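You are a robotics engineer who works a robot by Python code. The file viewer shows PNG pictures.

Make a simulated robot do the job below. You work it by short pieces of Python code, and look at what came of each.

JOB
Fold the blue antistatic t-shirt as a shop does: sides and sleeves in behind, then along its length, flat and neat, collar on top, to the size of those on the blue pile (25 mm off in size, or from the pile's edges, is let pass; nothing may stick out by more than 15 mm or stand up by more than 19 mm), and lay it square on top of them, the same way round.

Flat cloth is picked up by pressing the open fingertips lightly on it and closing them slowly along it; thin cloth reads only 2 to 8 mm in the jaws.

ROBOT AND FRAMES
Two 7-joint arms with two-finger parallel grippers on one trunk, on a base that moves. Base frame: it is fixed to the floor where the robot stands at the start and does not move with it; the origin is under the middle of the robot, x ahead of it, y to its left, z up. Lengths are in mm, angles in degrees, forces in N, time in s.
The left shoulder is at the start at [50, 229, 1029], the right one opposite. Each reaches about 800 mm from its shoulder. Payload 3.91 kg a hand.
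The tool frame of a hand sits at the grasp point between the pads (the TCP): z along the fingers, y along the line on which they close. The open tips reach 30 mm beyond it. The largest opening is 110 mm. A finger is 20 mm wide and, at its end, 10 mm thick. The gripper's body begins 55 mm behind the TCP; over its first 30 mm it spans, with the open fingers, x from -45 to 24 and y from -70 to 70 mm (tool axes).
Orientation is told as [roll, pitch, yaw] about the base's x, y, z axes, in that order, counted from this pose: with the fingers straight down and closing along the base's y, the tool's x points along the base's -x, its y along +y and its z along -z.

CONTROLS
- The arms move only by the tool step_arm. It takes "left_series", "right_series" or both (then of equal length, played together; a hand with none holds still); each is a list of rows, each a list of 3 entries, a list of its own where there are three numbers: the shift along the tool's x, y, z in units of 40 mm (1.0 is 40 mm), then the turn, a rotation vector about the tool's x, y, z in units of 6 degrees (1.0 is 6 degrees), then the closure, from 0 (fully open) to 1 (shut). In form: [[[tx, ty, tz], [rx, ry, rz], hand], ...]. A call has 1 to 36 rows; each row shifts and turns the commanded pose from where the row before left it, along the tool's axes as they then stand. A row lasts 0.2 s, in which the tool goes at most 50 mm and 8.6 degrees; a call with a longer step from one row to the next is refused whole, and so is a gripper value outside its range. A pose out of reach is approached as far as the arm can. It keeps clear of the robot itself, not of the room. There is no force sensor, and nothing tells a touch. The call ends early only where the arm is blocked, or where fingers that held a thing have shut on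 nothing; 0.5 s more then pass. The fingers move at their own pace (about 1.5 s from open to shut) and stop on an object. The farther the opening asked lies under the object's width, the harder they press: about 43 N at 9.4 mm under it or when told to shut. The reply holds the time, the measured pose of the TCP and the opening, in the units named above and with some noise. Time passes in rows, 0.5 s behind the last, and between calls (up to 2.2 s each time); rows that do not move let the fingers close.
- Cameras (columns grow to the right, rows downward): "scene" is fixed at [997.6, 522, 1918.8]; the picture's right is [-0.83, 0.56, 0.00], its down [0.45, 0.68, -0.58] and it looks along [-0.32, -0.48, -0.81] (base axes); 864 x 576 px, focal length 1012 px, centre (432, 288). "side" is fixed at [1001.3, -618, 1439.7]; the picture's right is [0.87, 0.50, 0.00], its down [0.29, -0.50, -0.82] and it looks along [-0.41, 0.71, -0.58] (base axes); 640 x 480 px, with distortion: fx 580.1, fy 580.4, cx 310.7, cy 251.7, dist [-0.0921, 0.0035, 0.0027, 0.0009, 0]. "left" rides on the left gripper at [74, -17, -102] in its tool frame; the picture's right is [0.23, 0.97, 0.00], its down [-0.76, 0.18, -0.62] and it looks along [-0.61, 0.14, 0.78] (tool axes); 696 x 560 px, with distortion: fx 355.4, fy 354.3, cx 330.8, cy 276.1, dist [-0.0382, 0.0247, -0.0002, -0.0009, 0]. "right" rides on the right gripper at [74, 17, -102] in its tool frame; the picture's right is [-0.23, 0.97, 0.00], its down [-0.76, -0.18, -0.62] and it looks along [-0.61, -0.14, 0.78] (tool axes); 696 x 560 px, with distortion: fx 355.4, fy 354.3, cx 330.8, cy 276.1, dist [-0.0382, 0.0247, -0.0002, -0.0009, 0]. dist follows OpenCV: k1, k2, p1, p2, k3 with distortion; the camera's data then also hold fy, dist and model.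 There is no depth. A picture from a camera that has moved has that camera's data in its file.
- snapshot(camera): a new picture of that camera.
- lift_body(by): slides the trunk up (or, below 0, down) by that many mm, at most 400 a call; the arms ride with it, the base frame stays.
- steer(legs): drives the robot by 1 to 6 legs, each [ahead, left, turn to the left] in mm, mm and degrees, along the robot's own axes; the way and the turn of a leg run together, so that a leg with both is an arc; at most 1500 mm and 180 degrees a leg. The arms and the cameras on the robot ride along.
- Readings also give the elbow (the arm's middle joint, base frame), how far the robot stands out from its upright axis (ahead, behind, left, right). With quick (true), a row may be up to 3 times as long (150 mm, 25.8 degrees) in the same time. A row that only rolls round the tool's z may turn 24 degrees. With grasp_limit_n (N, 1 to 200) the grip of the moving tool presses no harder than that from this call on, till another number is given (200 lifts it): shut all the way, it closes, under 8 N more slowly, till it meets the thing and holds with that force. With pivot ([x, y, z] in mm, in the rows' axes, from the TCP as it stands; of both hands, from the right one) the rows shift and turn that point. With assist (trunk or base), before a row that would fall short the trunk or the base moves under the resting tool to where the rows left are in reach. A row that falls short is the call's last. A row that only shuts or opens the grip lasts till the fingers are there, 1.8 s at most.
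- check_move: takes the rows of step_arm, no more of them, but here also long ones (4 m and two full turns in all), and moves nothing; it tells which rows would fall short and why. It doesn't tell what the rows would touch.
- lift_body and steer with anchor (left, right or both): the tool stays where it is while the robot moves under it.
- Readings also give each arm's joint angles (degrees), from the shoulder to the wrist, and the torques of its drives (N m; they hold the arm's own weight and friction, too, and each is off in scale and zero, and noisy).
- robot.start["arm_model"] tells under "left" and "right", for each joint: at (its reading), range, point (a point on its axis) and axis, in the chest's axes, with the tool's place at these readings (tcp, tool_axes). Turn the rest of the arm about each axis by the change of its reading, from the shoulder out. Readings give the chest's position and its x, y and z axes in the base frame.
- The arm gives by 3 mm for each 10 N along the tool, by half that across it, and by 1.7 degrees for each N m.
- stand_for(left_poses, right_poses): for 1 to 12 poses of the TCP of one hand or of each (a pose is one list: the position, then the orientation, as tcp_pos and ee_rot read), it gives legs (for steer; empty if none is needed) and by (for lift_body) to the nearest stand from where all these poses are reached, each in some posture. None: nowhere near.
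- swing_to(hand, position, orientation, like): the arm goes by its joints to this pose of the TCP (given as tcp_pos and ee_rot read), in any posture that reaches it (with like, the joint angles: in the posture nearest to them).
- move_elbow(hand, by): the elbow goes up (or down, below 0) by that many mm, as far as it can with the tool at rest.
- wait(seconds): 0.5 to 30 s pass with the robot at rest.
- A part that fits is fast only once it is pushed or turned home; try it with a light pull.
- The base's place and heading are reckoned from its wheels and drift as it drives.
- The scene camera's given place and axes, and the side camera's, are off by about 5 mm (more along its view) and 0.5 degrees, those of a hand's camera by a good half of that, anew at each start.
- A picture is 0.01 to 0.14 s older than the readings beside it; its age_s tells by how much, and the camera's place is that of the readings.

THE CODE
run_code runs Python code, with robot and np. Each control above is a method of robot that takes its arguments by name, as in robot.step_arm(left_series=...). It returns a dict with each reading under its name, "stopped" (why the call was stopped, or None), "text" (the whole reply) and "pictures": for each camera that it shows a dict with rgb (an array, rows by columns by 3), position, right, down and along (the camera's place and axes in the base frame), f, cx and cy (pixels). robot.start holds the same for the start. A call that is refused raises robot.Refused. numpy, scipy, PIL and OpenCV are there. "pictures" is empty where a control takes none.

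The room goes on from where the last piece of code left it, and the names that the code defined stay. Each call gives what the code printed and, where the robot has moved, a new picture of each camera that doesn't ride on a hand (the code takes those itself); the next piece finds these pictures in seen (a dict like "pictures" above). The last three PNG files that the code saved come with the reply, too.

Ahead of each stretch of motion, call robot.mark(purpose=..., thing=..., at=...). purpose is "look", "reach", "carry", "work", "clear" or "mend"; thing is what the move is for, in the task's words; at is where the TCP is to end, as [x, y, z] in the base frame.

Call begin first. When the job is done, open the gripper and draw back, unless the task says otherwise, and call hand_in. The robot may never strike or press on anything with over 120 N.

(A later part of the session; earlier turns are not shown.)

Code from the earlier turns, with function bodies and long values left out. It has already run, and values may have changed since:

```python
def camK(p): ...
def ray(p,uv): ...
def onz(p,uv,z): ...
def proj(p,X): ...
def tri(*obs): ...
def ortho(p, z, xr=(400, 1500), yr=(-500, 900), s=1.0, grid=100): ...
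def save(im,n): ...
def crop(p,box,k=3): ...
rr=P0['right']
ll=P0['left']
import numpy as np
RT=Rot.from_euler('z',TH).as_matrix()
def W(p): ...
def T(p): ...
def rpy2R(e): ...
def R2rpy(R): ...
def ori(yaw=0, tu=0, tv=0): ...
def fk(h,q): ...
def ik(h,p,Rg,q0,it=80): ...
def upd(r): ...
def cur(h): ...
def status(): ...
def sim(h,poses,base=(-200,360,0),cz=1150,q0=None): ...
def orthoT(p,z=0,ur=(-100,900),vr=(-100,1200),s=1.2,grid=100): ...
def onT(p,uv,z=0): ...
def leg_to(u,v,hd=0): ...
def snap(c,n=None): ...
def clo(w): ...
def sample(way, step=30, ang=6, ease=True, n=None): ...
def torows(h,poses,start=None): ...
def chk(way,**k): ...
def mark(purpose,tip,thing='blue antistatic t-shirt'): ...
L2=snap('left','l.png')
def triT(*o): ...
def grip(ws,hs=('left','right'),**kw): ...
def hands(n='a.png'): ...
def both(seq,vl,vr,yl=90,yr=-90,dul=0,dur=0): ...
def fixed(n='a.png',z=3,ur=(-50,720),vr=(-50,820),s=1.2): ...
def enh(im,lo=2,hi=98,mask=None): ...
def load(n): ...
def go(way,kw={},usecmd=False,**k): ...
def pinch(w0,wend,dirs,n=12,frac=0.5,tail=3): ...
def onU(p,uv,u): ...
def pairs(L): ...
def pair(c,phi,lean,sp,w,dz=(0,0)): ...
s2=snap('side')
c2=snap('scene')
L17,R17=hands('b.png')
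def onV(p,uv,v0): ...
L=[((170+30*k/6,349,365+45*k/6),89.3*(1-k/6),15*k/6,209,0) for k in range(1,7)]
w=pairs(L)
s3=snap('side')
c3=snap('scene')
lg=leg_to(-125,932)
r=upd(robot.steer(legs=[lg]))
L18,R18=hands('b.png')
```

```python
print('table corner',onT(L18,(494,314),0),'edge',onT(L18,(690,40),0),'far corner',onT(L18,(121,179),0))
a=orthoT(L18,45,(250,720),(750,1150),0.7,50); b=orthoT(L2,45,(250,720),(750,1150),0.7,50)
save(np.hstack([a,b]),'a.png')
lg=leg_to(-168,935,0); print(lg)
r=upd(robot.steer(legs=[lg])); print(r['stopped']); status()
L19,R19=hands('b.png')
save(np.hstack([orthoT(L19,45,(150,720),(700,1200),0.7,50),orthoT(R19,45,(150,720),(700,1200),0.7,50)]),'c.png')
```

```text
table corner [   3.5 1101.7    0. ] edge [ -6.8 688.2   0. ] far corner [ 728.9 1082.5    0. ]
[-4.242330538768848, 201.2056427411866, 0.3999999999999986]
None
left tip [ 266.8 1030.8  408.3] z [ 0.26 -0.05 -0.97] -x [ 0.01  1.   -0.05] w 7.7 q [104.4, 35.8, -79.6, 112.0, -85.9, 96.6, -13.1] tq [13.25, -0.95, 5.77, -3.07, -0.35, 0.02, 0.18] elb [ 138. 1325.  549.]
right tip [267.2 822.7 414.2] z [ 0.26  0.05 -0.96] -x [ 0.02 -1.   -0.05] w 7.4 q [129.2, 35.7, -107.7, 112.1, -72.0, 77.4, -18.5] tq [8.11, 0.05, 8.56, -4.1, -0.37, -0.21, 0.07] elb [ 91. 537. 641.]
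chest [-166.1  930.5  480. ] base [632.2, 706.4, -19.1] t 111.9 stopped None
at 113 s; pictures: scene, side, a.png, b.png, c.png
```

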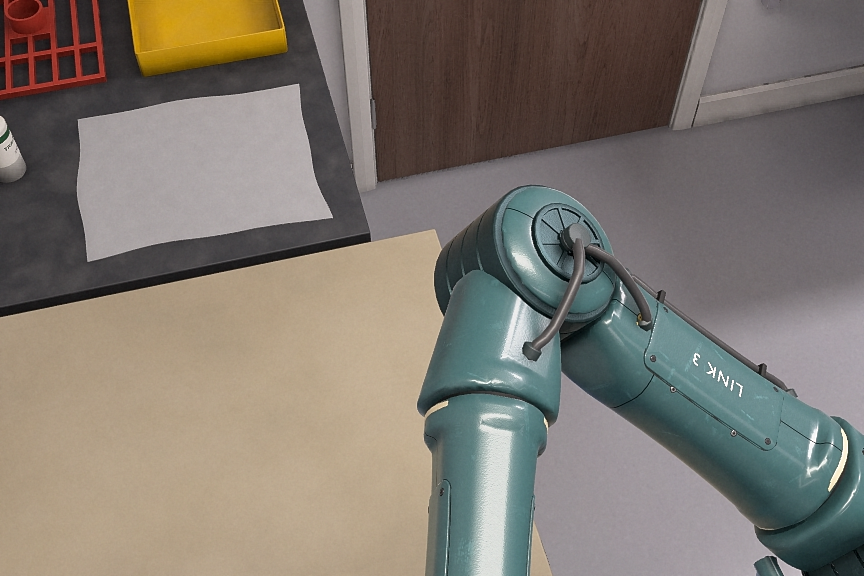

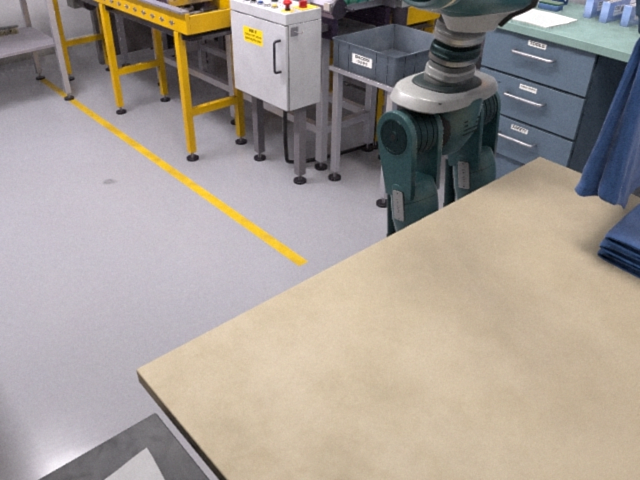

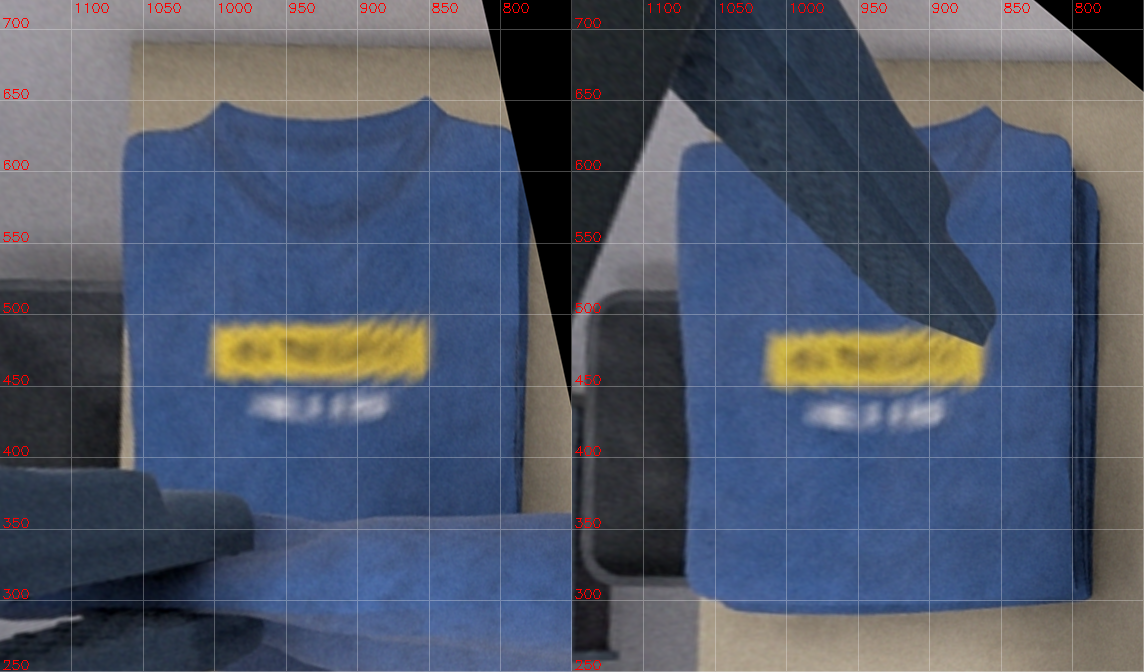

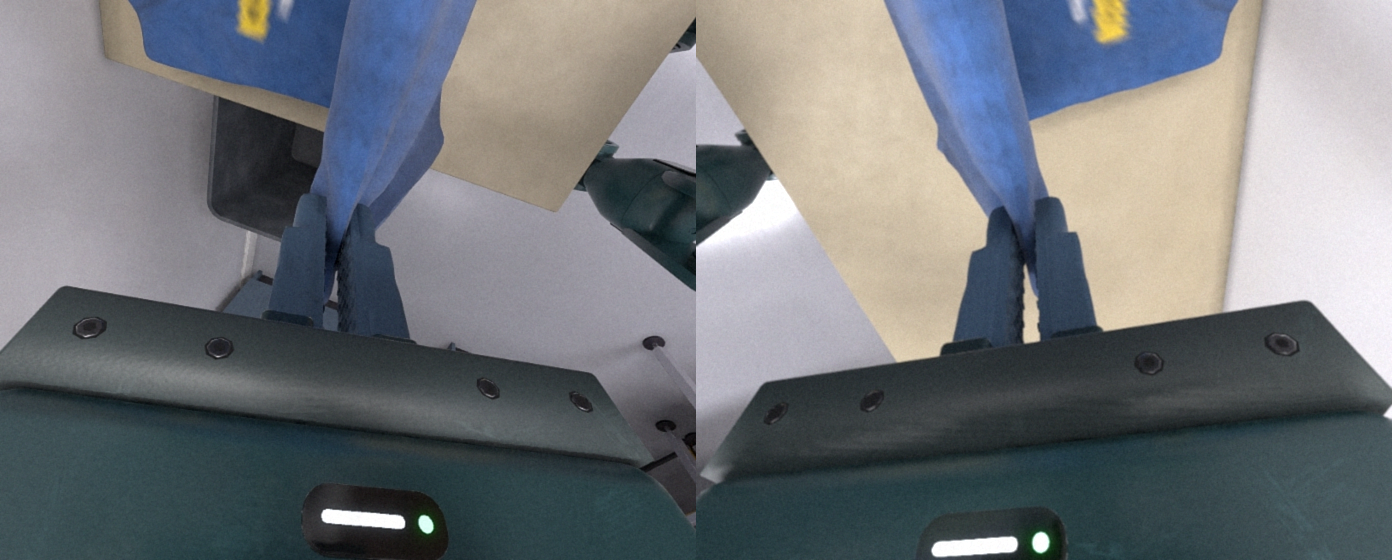

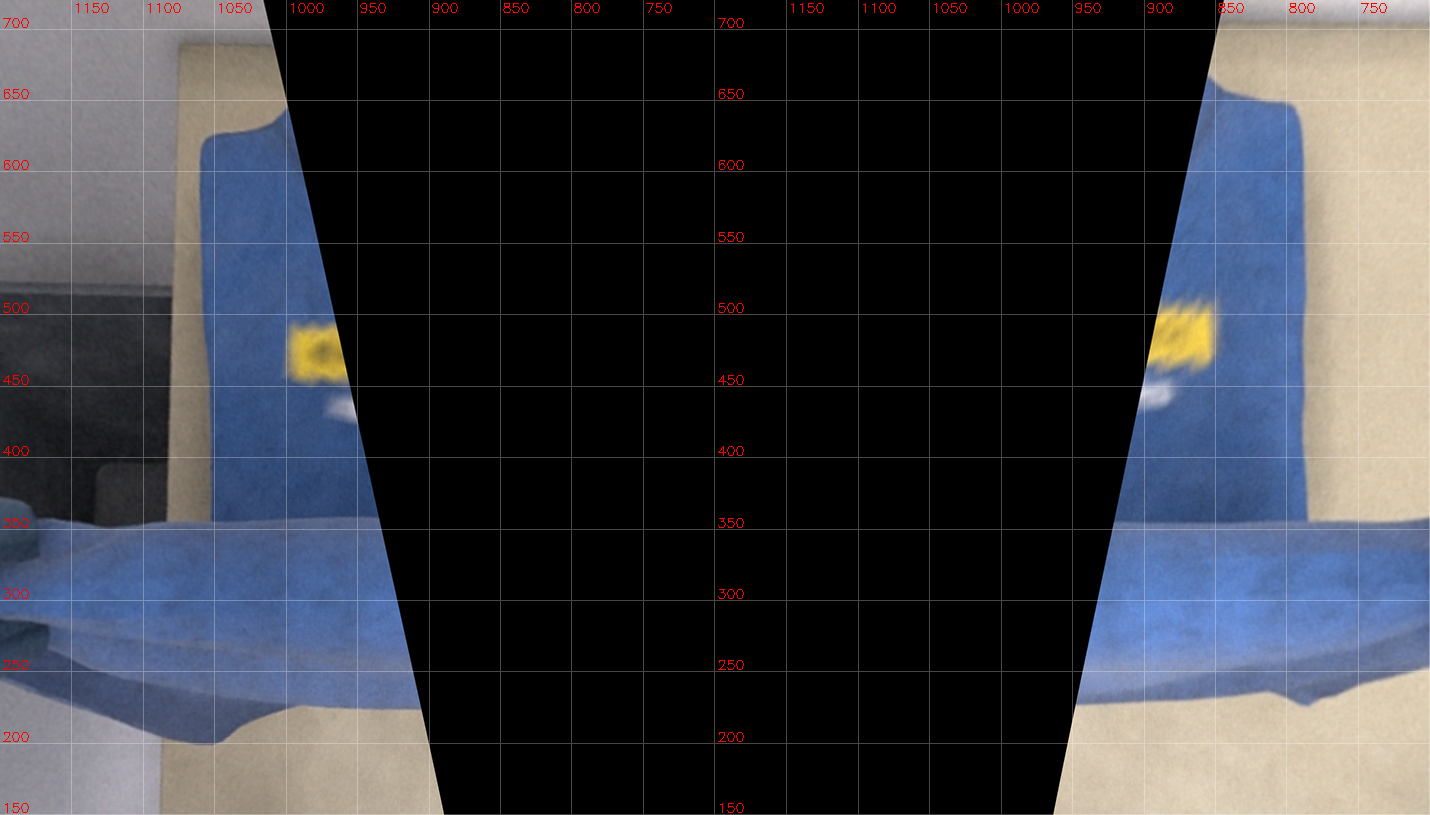

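```python
def vc(u): return 919+(u-325)*0.014
def pp(u,z,lean,w=0,sp=209,dv=0): return ((u,vc(u)+dv,z),0.8,lean,sp,w)
w=pairs([pp(400,418,35),pp(560,418,60),pp(678,412,75)])
chk(w,step=16,ang=4)
ww=pairs([pp(678,340,75),pp(625,330,70),pp(500,205,52),pp(375,82,38),pp(328,64,35),pp(305,64,0)])
for h in w:
    q=sim(h,[(p,R) for p,R,c in w[h]],base=(-166,930.5,0),cz=1279)
    sim(h,[(p,R) for p,R,c in ww[h]],base=(-166,930.5,0),cz=1207,q0=q)
```

```text
27 rows: every row is in reach
left [ 399. 1025.  416.] [ 102.   31.  -84.  100. -110.   85.  -22.] 0.0 0.0 elbow [ 153. 1304.  538.]
left [ 559. 1027.  416.] [  95.   24.  -89.   77. -138.   59.  -24.] 0.2 0.0 elbow [ 175. 1265.  505.]
left [ 677. 1028.  410.] [  89.    6.  -91.   36. -152.   31.  -23.] 0.2 0.0 elbow [ 194. 1170.  474.]
left [ 677. 1028.  338.] [  89.    6.  -91.   36. -152.   31.  -23.] 0.2 0.0 elbow [ 194. 1170.  402.]
left [ 624. 1028.  328.] [  90.   17.  -90.   61. -152.   45.  -19.] 0.1 0.0 elbow [ 187. 1230.  406.]
left [ 499. 1026.  203.] [  82.   28.  -92.   89. -146.   62.  -14.] 0.3 0.0 elbow [ 165. 1287.  370.]
left [ 374. 1024.   80.] [  72.   33.  -97.  104. -148.   68.   -4.] 0.0 0.0 elbow [ 142. 1310.  322.]
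left [ 327. 1024.   62.] [  70.   34.  -99.  111. -149.   72.   -0.] 0.0 0.0 elbow [ 134. 1318.  313.]
left [ 304. 1023.   62.] [  74.   29.  -92.   91. -103.   79.  -26.] 0.0 0.0 elbow [ 155. 1291.  332.]
right [401. 816. 422.] [ 124.   32. -112.  100.  -93.   65.  -23.] 0.0 0.0 elbow [112. 551. 627.]
right [561. 818. 422.] [ 113.   23. -117.   78. -124.   44.  -13.] 0.0 0.0 elbow [158. 598. 584.]
right [679. 819. 416.] [  97.    6. -117.   36. -137.   23.  -12.] 0.2 0.1 elbow [193. 688. 510.]
right [679. 819. 344.] [  97.    6. -117.   36. -137.   23.  -12.] 0.2 0.1 elbow [193. 688. 438.]
right [626. 819. 334.] [ 103.   16. -116.   61. -141.   35.   -5.] 0.1 0.0 elbow [181. 632. 469.]
right [501. 817. 209.] [ 102.   27. -119.   90. -137.   47.    0.] 0.3 0.0 elbow [165. 578. 459.]
right [376. 815.  86.] [  94.   30. -124.  106. -141.   54.   10.] 0.0 0.0 elbow [160. 559. 416.]
right [329. 815.  68.] [  92.   32. -125.  113. -144.   58.   14.] 0.0 0.0 elbow [156. 551. 408.]
right [306. 814.  68.] [  97.   27. -122.   92.  -83.   58.  -29.] 0.0 0.0 elbow [168. 578. 431.]
at 113 s; pictures: scene, side
```

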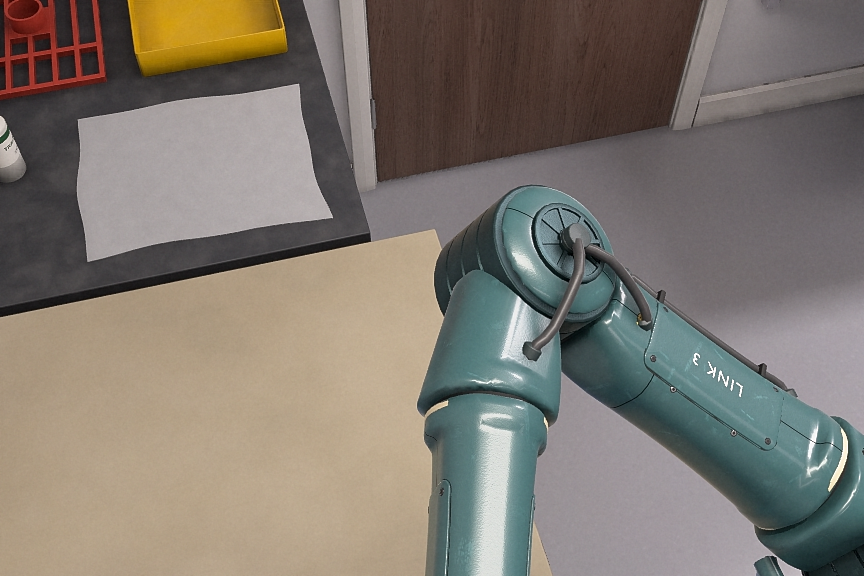

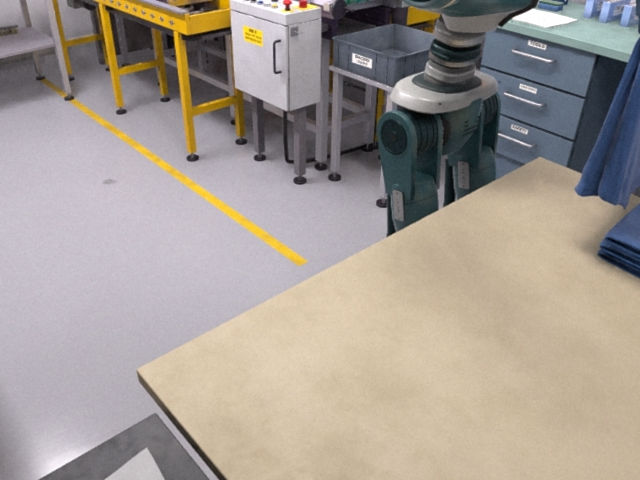

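```python
r=go(pairs([pp(400,418,35),pp(560,418,60)]),step=16,ang=4)
L20,R20=hands('b.png')
```

```text
left tip [ 559.1 1027.4  415.2] z [ 0.86 -0.04 -0.5 ] -x [ 0.03  1.   -0.02] w 7.4 q [95.1, 23.5, -89.5, 77.0, -137.7, 59.1, -23.8] tq [17.43, 0.36, 6.52, -1.46, -0.93, -0.29, 0.25] elb [ 176. 1265.  506.]
right tip [561.9 818.9 421.9] z [ 0.86  0.06 -0.5 ] -x [ 0.06 -1.   -0.02] w 7.2 q [112.1, 22.9, -116.0, 77.4, -124.2, 44.4, -14.3] tq [11.92, 0.45, 9.26, -3.96, -0.92, -0.24, -0.04] elb [159. 599. 582.]
chest [-165.7  931.2  480.1] base [632.3, 706.7, -19.1] t 117.3 stopped None
at 118 s; pictures: scene, side, b.png
```

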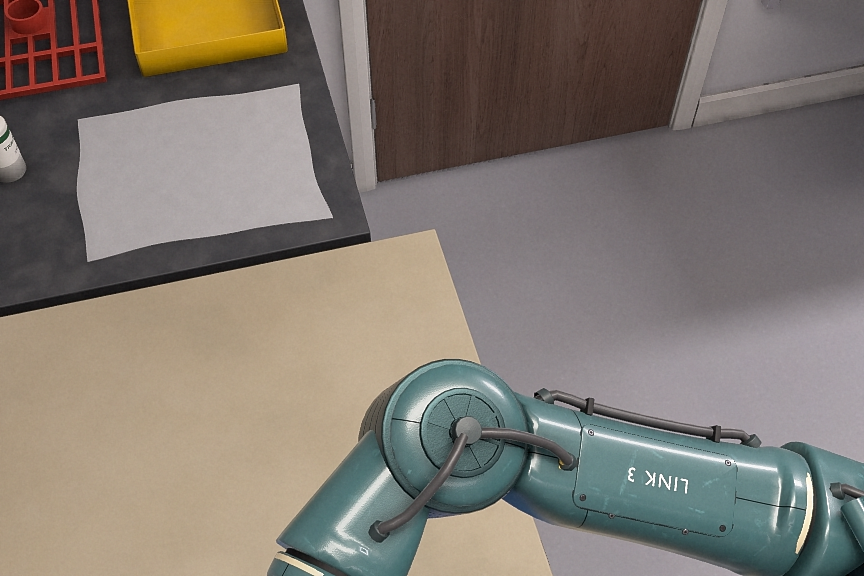

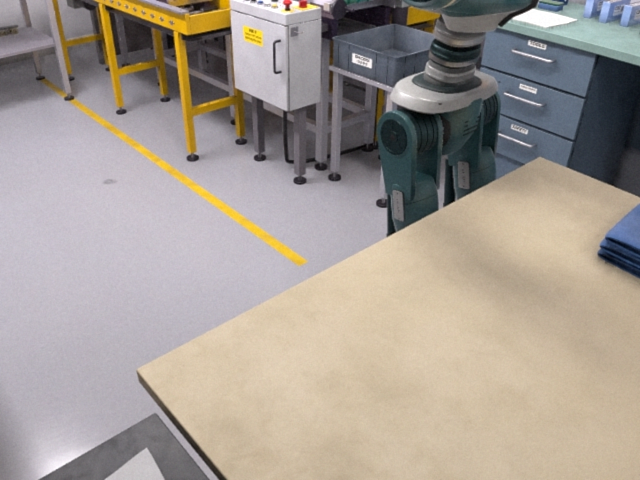

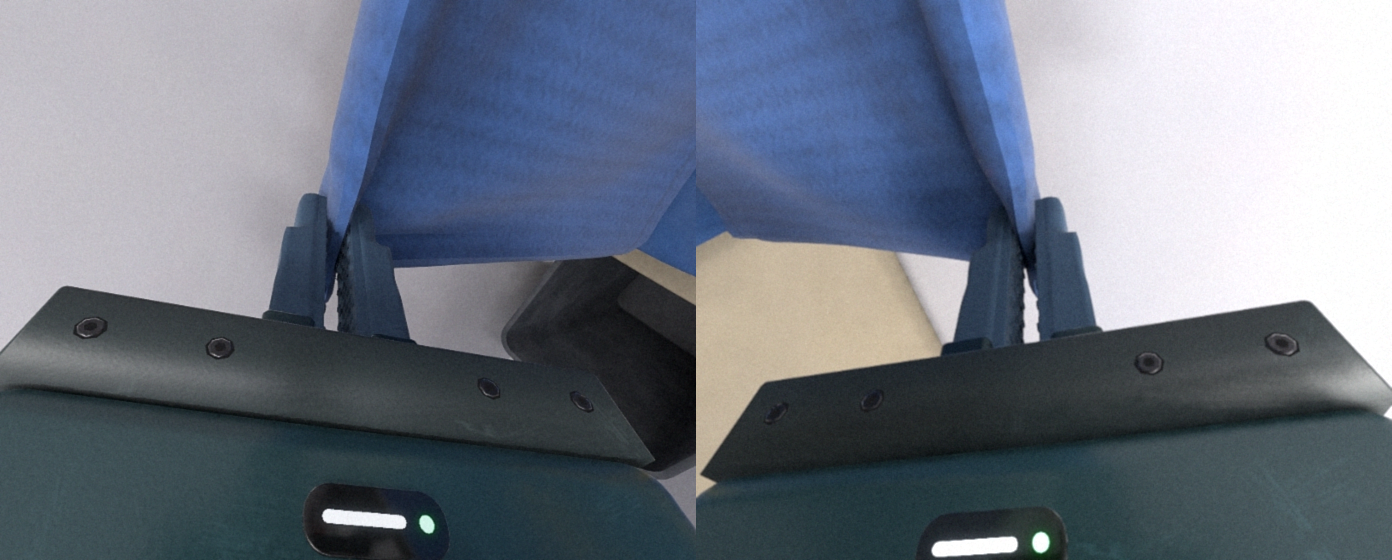

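```python
def onZ(p,uv,z): return onT(p,uv,z)
print('L hem corner',[onZ(L20,(642,246),z).tolist() for z in (100,115,130)])
print('R hem corner',[onZ(R20,(32,235),z).tolist() for z in (100,115,130)])
print('table far edge R',onT(R20,(200,252),4),onT(R20,(245,345),4))
r=go(pairs([pp(672,408,70)]),step=14,ang=4)
L21,R21=hands('b.png')
```

```text
L hem corner [[523.1, 1052.8, 100.0], [520.3, 1049.3, 115.0], [517.6, 1045.7, 130.0]]
R hem corner [[541.7, 794.2, 100.0], [538.3, 797.5, 115.0], [535.0, 800.9, 130.0]]
table far edge R [743.9 634.6   4. ] [740.8 413.5   4. ]
left tip [ 671.1 1028.5  407.3] z [ 0.94 -0.04 -0.34] -x [ 0.03  1.   -0.02] w 7.3 q [90.6, 5.5, -91.2, 35.5, -140.8, 33.5, -31.4] tq [20.36, -0.09, 3.68, -1.96, -0.59, -0.53, 0.25] elb [ 195. 1170.  483.]
right tip [673.5 819.9 412.4] z [ 0.94  0.07 -0.34] -x [ 0.06 -1.   -0.02] w 7.2 q [98.6, 6.0, -116.0, 36.2, -122.0, 25.3, -26.1] tq [13.7, 1.0, 5.54, -4.54, -0.65, -0.41, 0.08] elb [191. 688. 518.]
chest [-165.6  931.3  480.1] base [632.3, 706.7, -19.1] t 122.1 stopped None
at 123 s; pictures: scene, side, b.png
```

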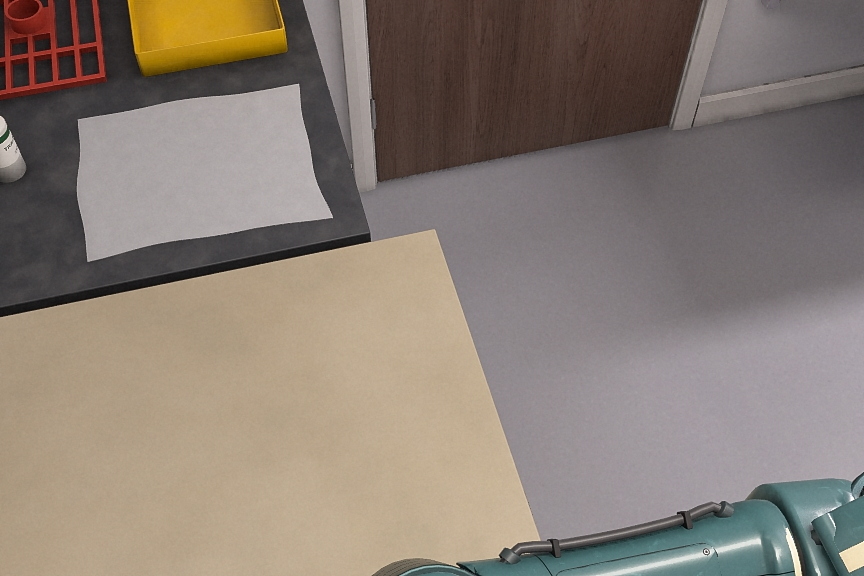

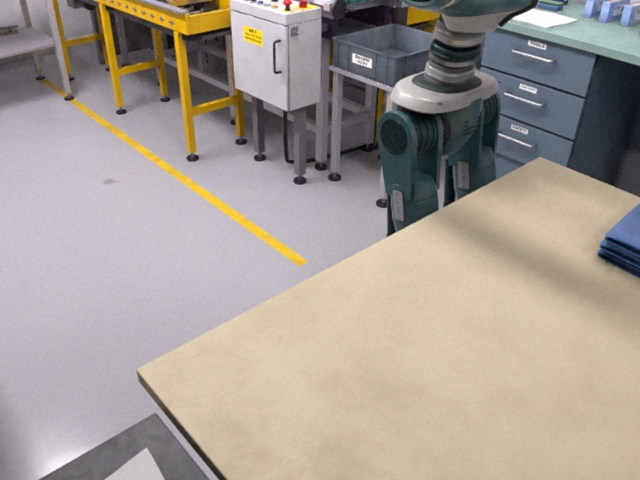

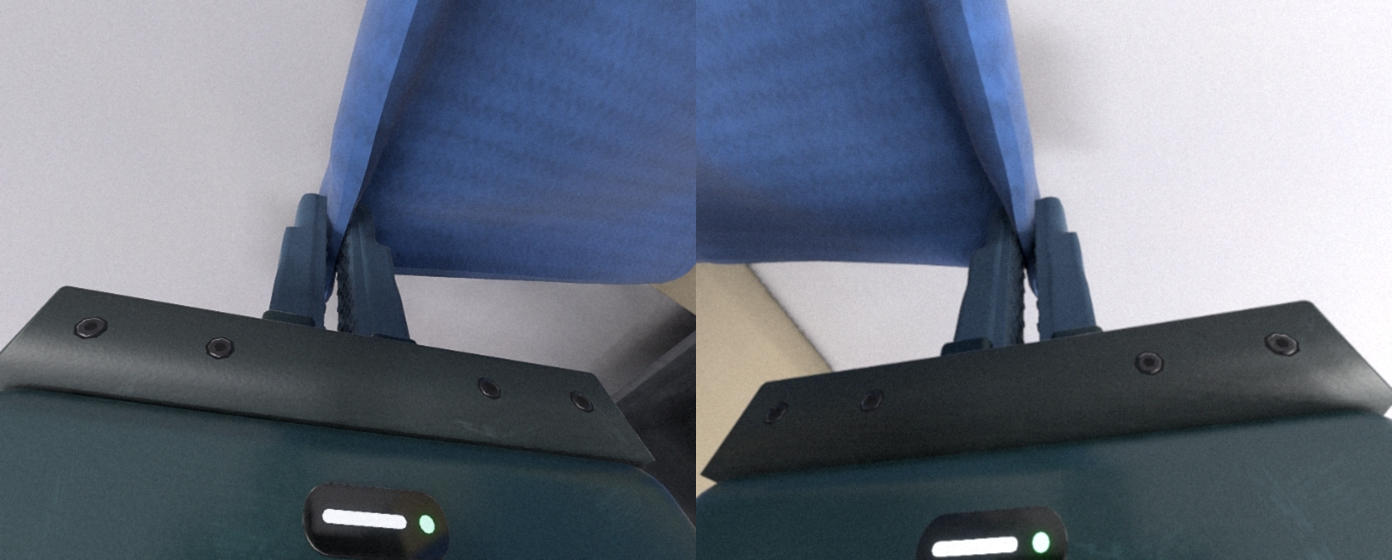

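```python
w=pairs([pp(682,400,72)]); chk(w,step=8,ease=False)
r=go(w,step=8,ease=False)
r=upd(robot.lift_body(by=-72)); print(r['stopped']); status()
w=pairs([pp(626,325,62),pp(560,262,52)]); chk(w,step=12)
r=go(w,step=12,ang=4)
L22,R22=hands('b.png')
```

```text
2 rows: every row is in reach
left tip [ 680.5 1028.2  398.2] z [ 0.95 -0.04 -0.31] -x [ 0.03  1.   -0.01] w 7.3 q [89.1, 2.6, -91.9, 29.6, -143.7, 29.1, -30.0] tq [19.43, 0.44, 2.88, -2.04, -0.58, -0.51, 0.27] elb [ 195. 1154.  474.]
right tip [683.6 818.7 404. ] z [ 0.95  0.06 -0.31] -x [ 0.06 -1.   -0.02] w 7.2 q [95.8, 3.4, -116.3, 30.2, -124.8, 22.1, -24.0] tq [14.1, 0.65, 4.94, -4.23, -0.51, -0.48, 0.01] elb [194. 702. 503.]
chest [-165.7  931.   480.1] base [632.3, 706.7, -19.1] t 124.1 stopped None
None
left tip [ 679.7 1028.3  326.7] z [ 0.95 -0.04 -0.31] -x [ 0.03  1.   -0.01] w 7.3 q [89.4, 2.8, -92.8, 30.0, -143.4, 29.1, -29.3] tq [19.53, 0.48, 2.96, -2.19, -0.63, -0.55, 0.26] elb [ 195. 1155.  403.]
right tip [683.  818.7 333.2] z [ 0.95  0.06 -0.31] -x [ 0.06 -1.   -0.02] w 7.2 q [96.1, 3.4, -116.7, 30.4, -124.6, 22.1, -23.7] tq [13.99, 0.74, 4.33, -4.44, -0.65, -0.51, 0.08] elb [194. 701. 432.]
chest [-166.   931.4  407.8] base [632.3, 706.7, -19.1] t 125.9 stopped None
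14 rows: every row is in reach
left tip [ 559.5 1027.5  259.7] z [ 0.79 -0.04 -0.61] -x [ 0.03  1.   -0.03] w 7.2 q [90.1, 21.5, -92.8, 72.2, -134.1, 55.9, -24.8] tq [17.6, -0.34, 6.27, -1.91, -0.63, -0.28, 0.2] elb [ 180. 1256.  407.]
right tip [562.2 817.9 264.8] z [ 0.78  0.07 -0.62] -x [ 0.06 -1.   -0.03] w 7.0 q [105.5, 20.5, -118.3, 72.6, -118.9, 41.6, -17.8] tq [12.08, 1.03, 9.03, -3.75, -0.58, -0.31, -0.05] elb [172. 610. 478.]
chest [-165.7  931.4  407.7] base [632.3, 706.7, -19.1] t 129.5 stopped None
at 130 s; pictures: scene, side, b.png
```

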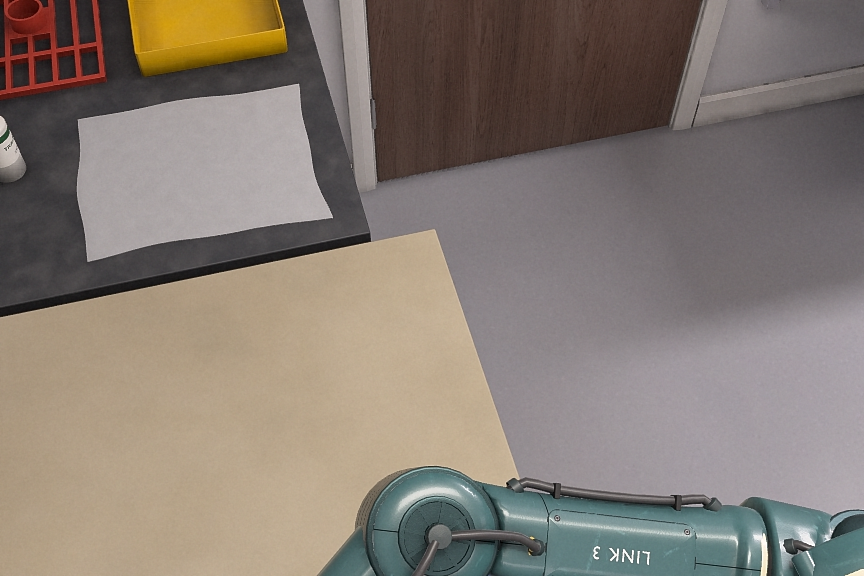

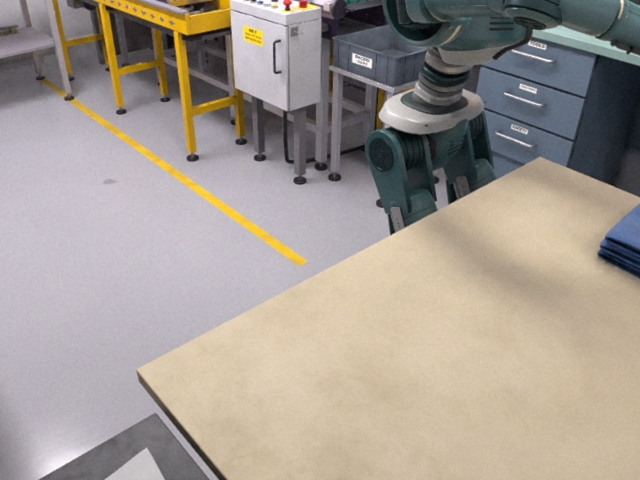

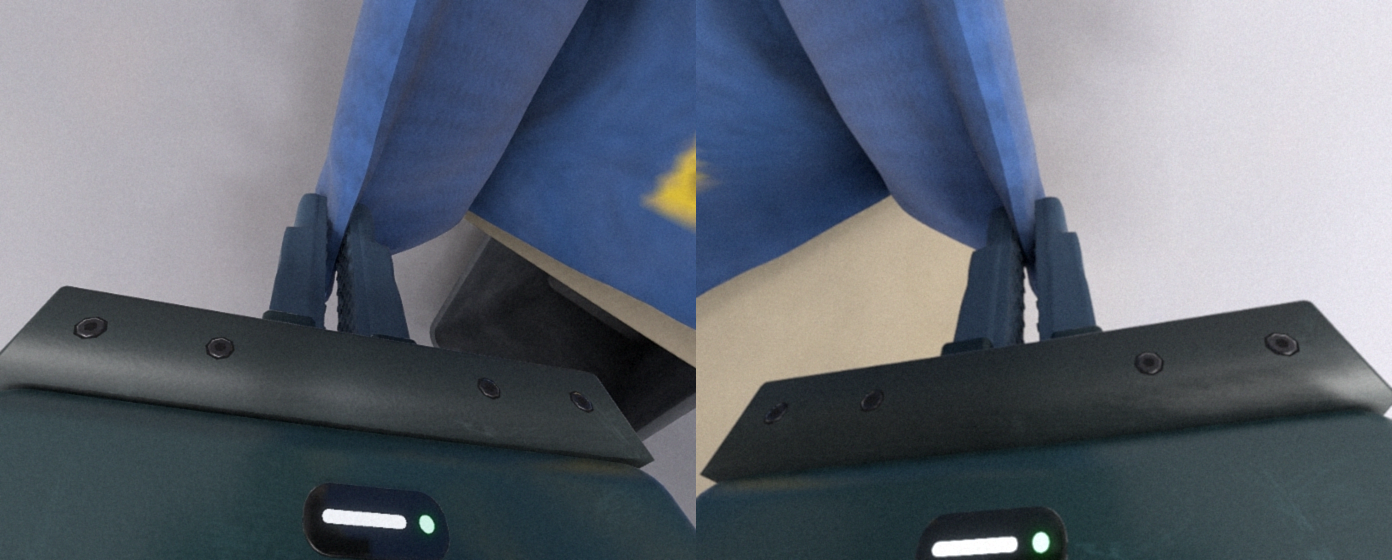

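```python
w=pairs([pp(500,203,46),pp(400,104,36)]); chk(w,step=13)
r=go(w,step=13,ang=4)
L23,R23=hands('b.png')
save(np.hstack([orthoT(L23,50,(230,560),(930,1130),0.45,50),orthoT(R23,54,(230,560),(720,920),0.45,50)]),'c.png')
```

```text
19 rows: every row is in reach
left tip [ 397.6 1023.3  103. ] z [ 0.59 -0.04 -0.81] -x [ 0.01  1.   -0.05] w 7.2 q [77.7, 31.0, -97.7, 99.6, -138.9, 66.5, -8.1] tq [14.9, -0.17, 6.18, -0.42, -0.44, -0.12, 0.19] elb [ 153. 1303.  347.]
right tip [401.6 815.5 107.9] z [ 0.59  0.06 -0.81] -x [ 0.04 -1.   -0.04] w 6.9 q [98.2, 28.8, -123.8, 101.0, -131.5, 50.6, 3.5] tq [10.08, -0.17, 8.92, -0.39, -0.46, -0.01, 0.02] elb [162. 567. 437.]
chest [-165.7  931.5  408. ] base [632.3, 706.7, -19.1] t 134.1 stopped None
at 135 s; pictures: scene, side, b.png, c.png
```

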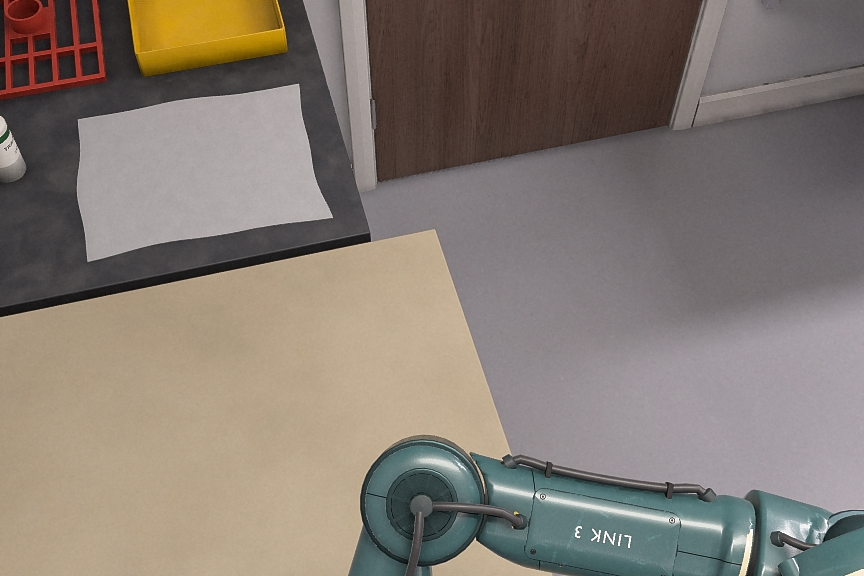

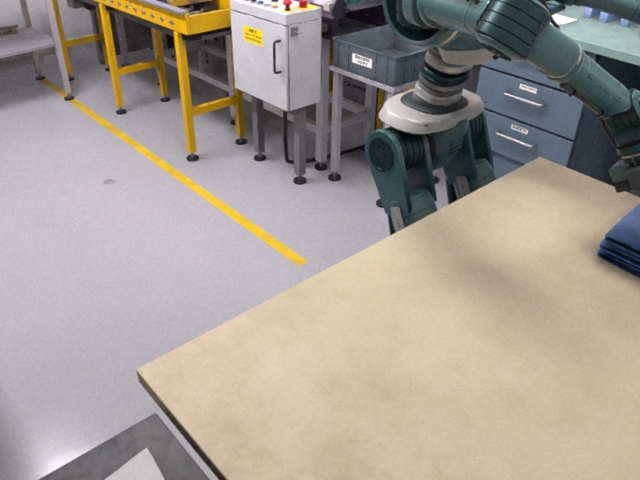

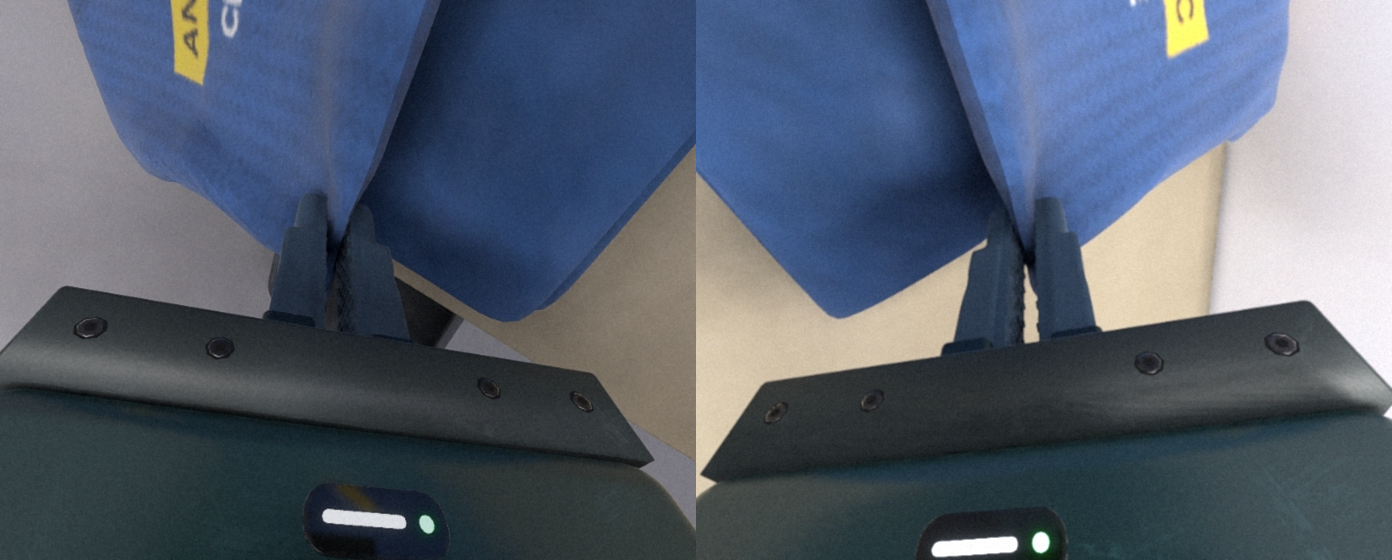

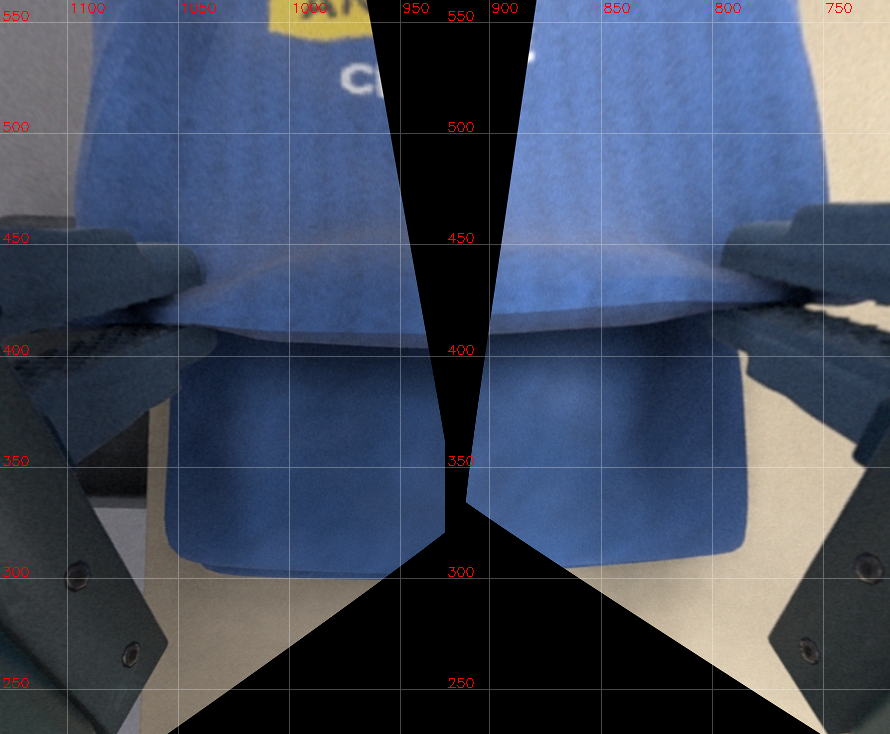

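```python
w=pairs([pp(368,78,35,dv=1),pp(348,70,35,dv=1),pp(331,68,35,dv=1)]); chk(w,step=9)
r=go(w,step=9,ang=4)
L24,R24=hands('b.png')
save(np.hstack([orthoT(L24,66,(230,720),(930,1130),0.55,50),orthoT(R24,70,(230,720),(720,920),0.55,50)]),'c.png')
sdn=snap('side'); save(crop(sdn,(560,160,640,290),8),'a.png')
```

```text
11 rows: every row is in reach
left tip [ 329.4 1024.8   68.1] z [ 0.58 -0.05 -0.82] -x [ 0.02  1.   -0.05] w 7.4 q [73.3, 34.2, -101.5, 111.1, -147.5, 70.8, 1.7] tq [10.68, 0.24, 4.11, 0.93, 0.14, 0.06, 0.26] elb [ 139. 1318.  327.]
right tip [333.7 816.1  74.7] z [ 0.58  0.07 -0.81] -x [ 0.05 -1.   -0.05] w 7.2 q [93.8, 31.9, -125.2, 112.8, -143.4, 57.1, 14.8] tq [6.86, 0.46, 5.75, 2.11, 0.34, -0.04, 0.08] elb [156. 552. 414.]
chest [-166.   931.4  407.4] base [632.3, 706.7, -19.1] t 137.1 stopped None
at 137 s; pictures: scene, side, b.png, c.png, a.png
```

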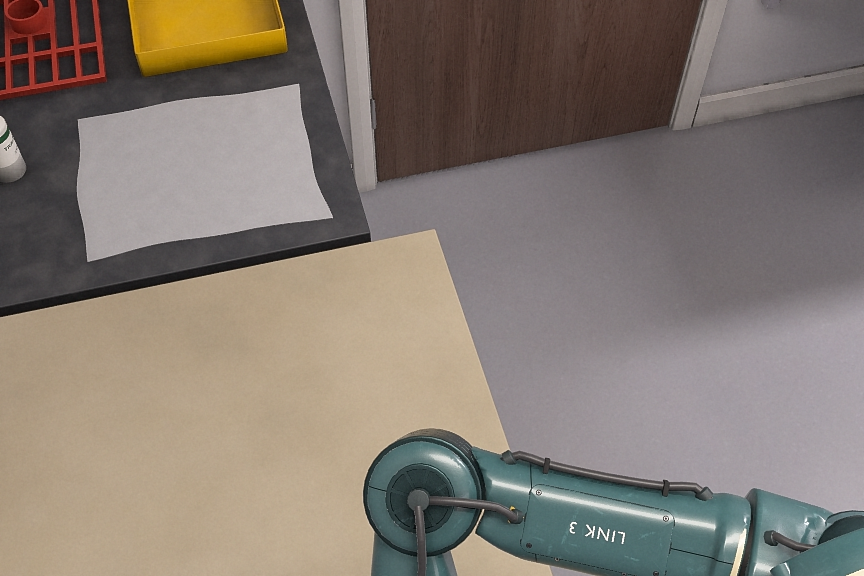

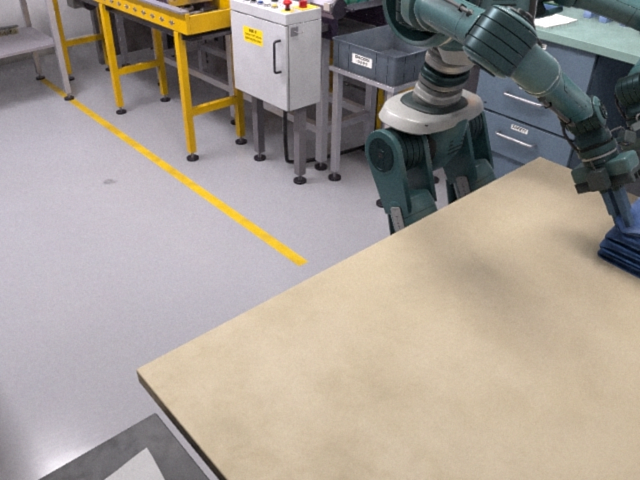

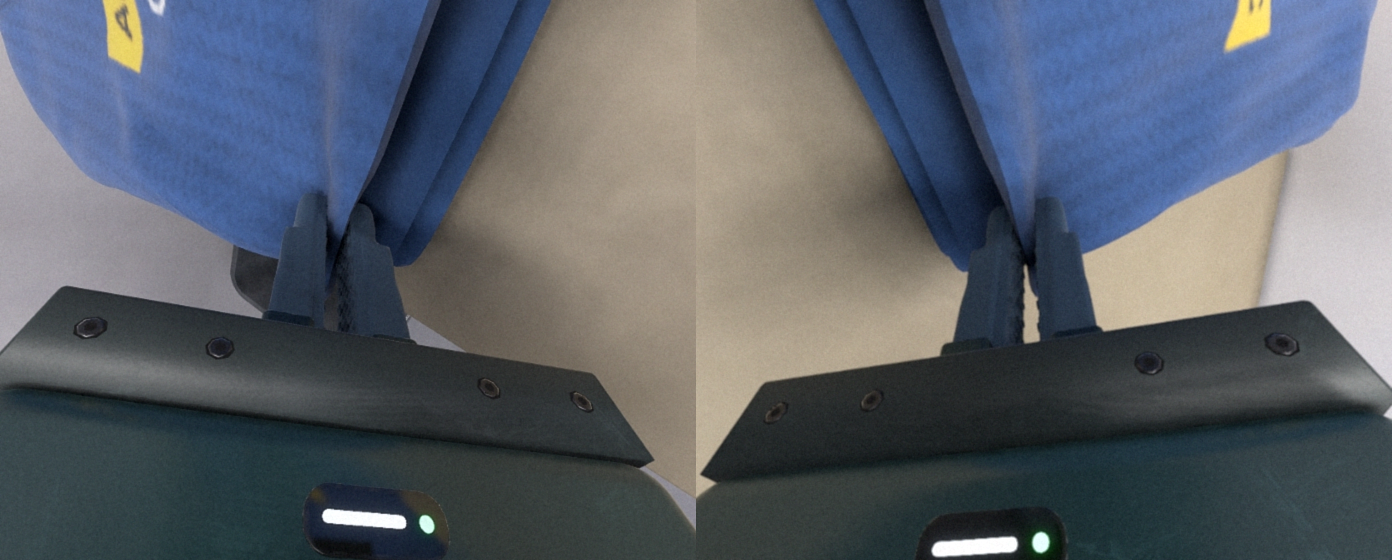

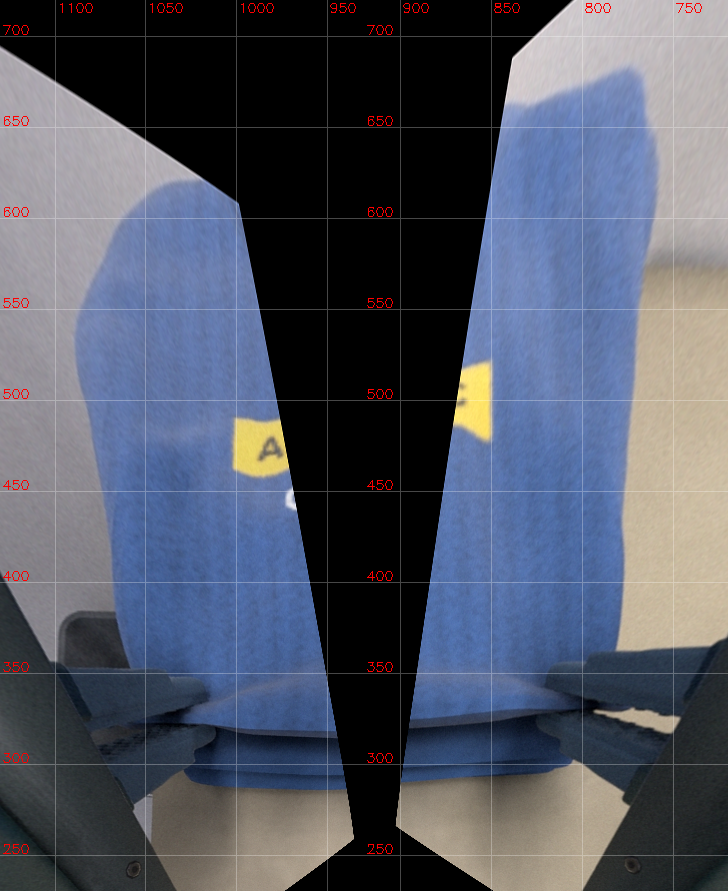

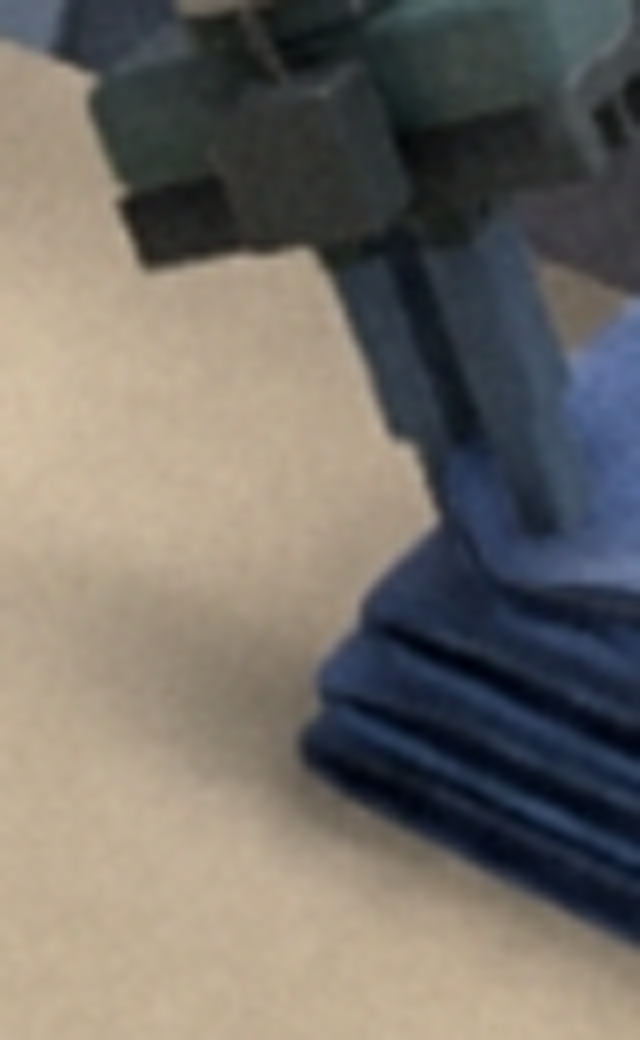

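```python
mark('clear',(328,1024,76))
r=go(pairs([pp(330,73,34,w=18,dv=1),pp(327,77,31,w=28,dv=1)]),n=3,ease=False)
mark('work',(298,1024,63))
r=go(pairs([pp(315,82,14,w=29,dv=1),pp(302,76,0,w=29,dv=1),pp(299,63,0,w=29,dv=1)]),step=6,ang=5)
L25,R25=hands('b.png')
sdn=snap('side'); save(crop(sdn,(560,160,640,290),8),'a.png')
```

```text
left tip [ 325.1 1024.3   73.1] z [ 0.51 -0.04 -0.86] -x [ 0.01  1.   -0.04] w 28.3 q [74.9, 33.9, -100.2, 110.4, -140.1, 71.4, -1.7] tq [13.1, -0.31, 5.74, 0.23, -0.53, -0.04, 0.25] elb [ 142. 1317.  334.]
right tip [327.  815.5  77.5] z [ 0.5   0.06 -0.86] -x [ 0.04 -1.   -0.04] w 28.3 q [96.1, 31.6, -124.9, 112.1, -133.9, 55.8, 9.4] tq [9.2, 0.05, 8.57, 0.77, -0.65, 0.1, 0.04] elb [156. 554. 425.]
chest [-165.8  931.3  407.3] base [632.3, 706.7, -19.1] t 139.0 stopped None
left tip [ 297.8 1024.1   62.8] z [ 0.   -0.05 -1.  ] -x [-0.01  1.   -0.05] w 28.3 q [76.1, 29.2, -94.0, 92.6, -101.5, 77.3, -24.6] tq [12.79, -0.8, 4.35, -0.4, 0.24, -0.06, 0.21] elb [ 156. 1294.  339.]
right tip [301.4 815.2  69.6] z [ 0.    0.05 -1.  ] -x [ 0.01 -1.   -0.05] w 28.5 q [95.8, 27.7, -120.1, 94.0, -85.0, 59.8, -27.4] tq [8.53, 0.61, 7.31, -0.18, 0.47, 0.01, -0.06] elb [166. 574. 427.]
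chest [-166.2  931.4  408. ] base [632.3, 706.7, -19.1] t 141.5 stopped None
at 141 s; pictures: scene, side, b.png, a.png
```

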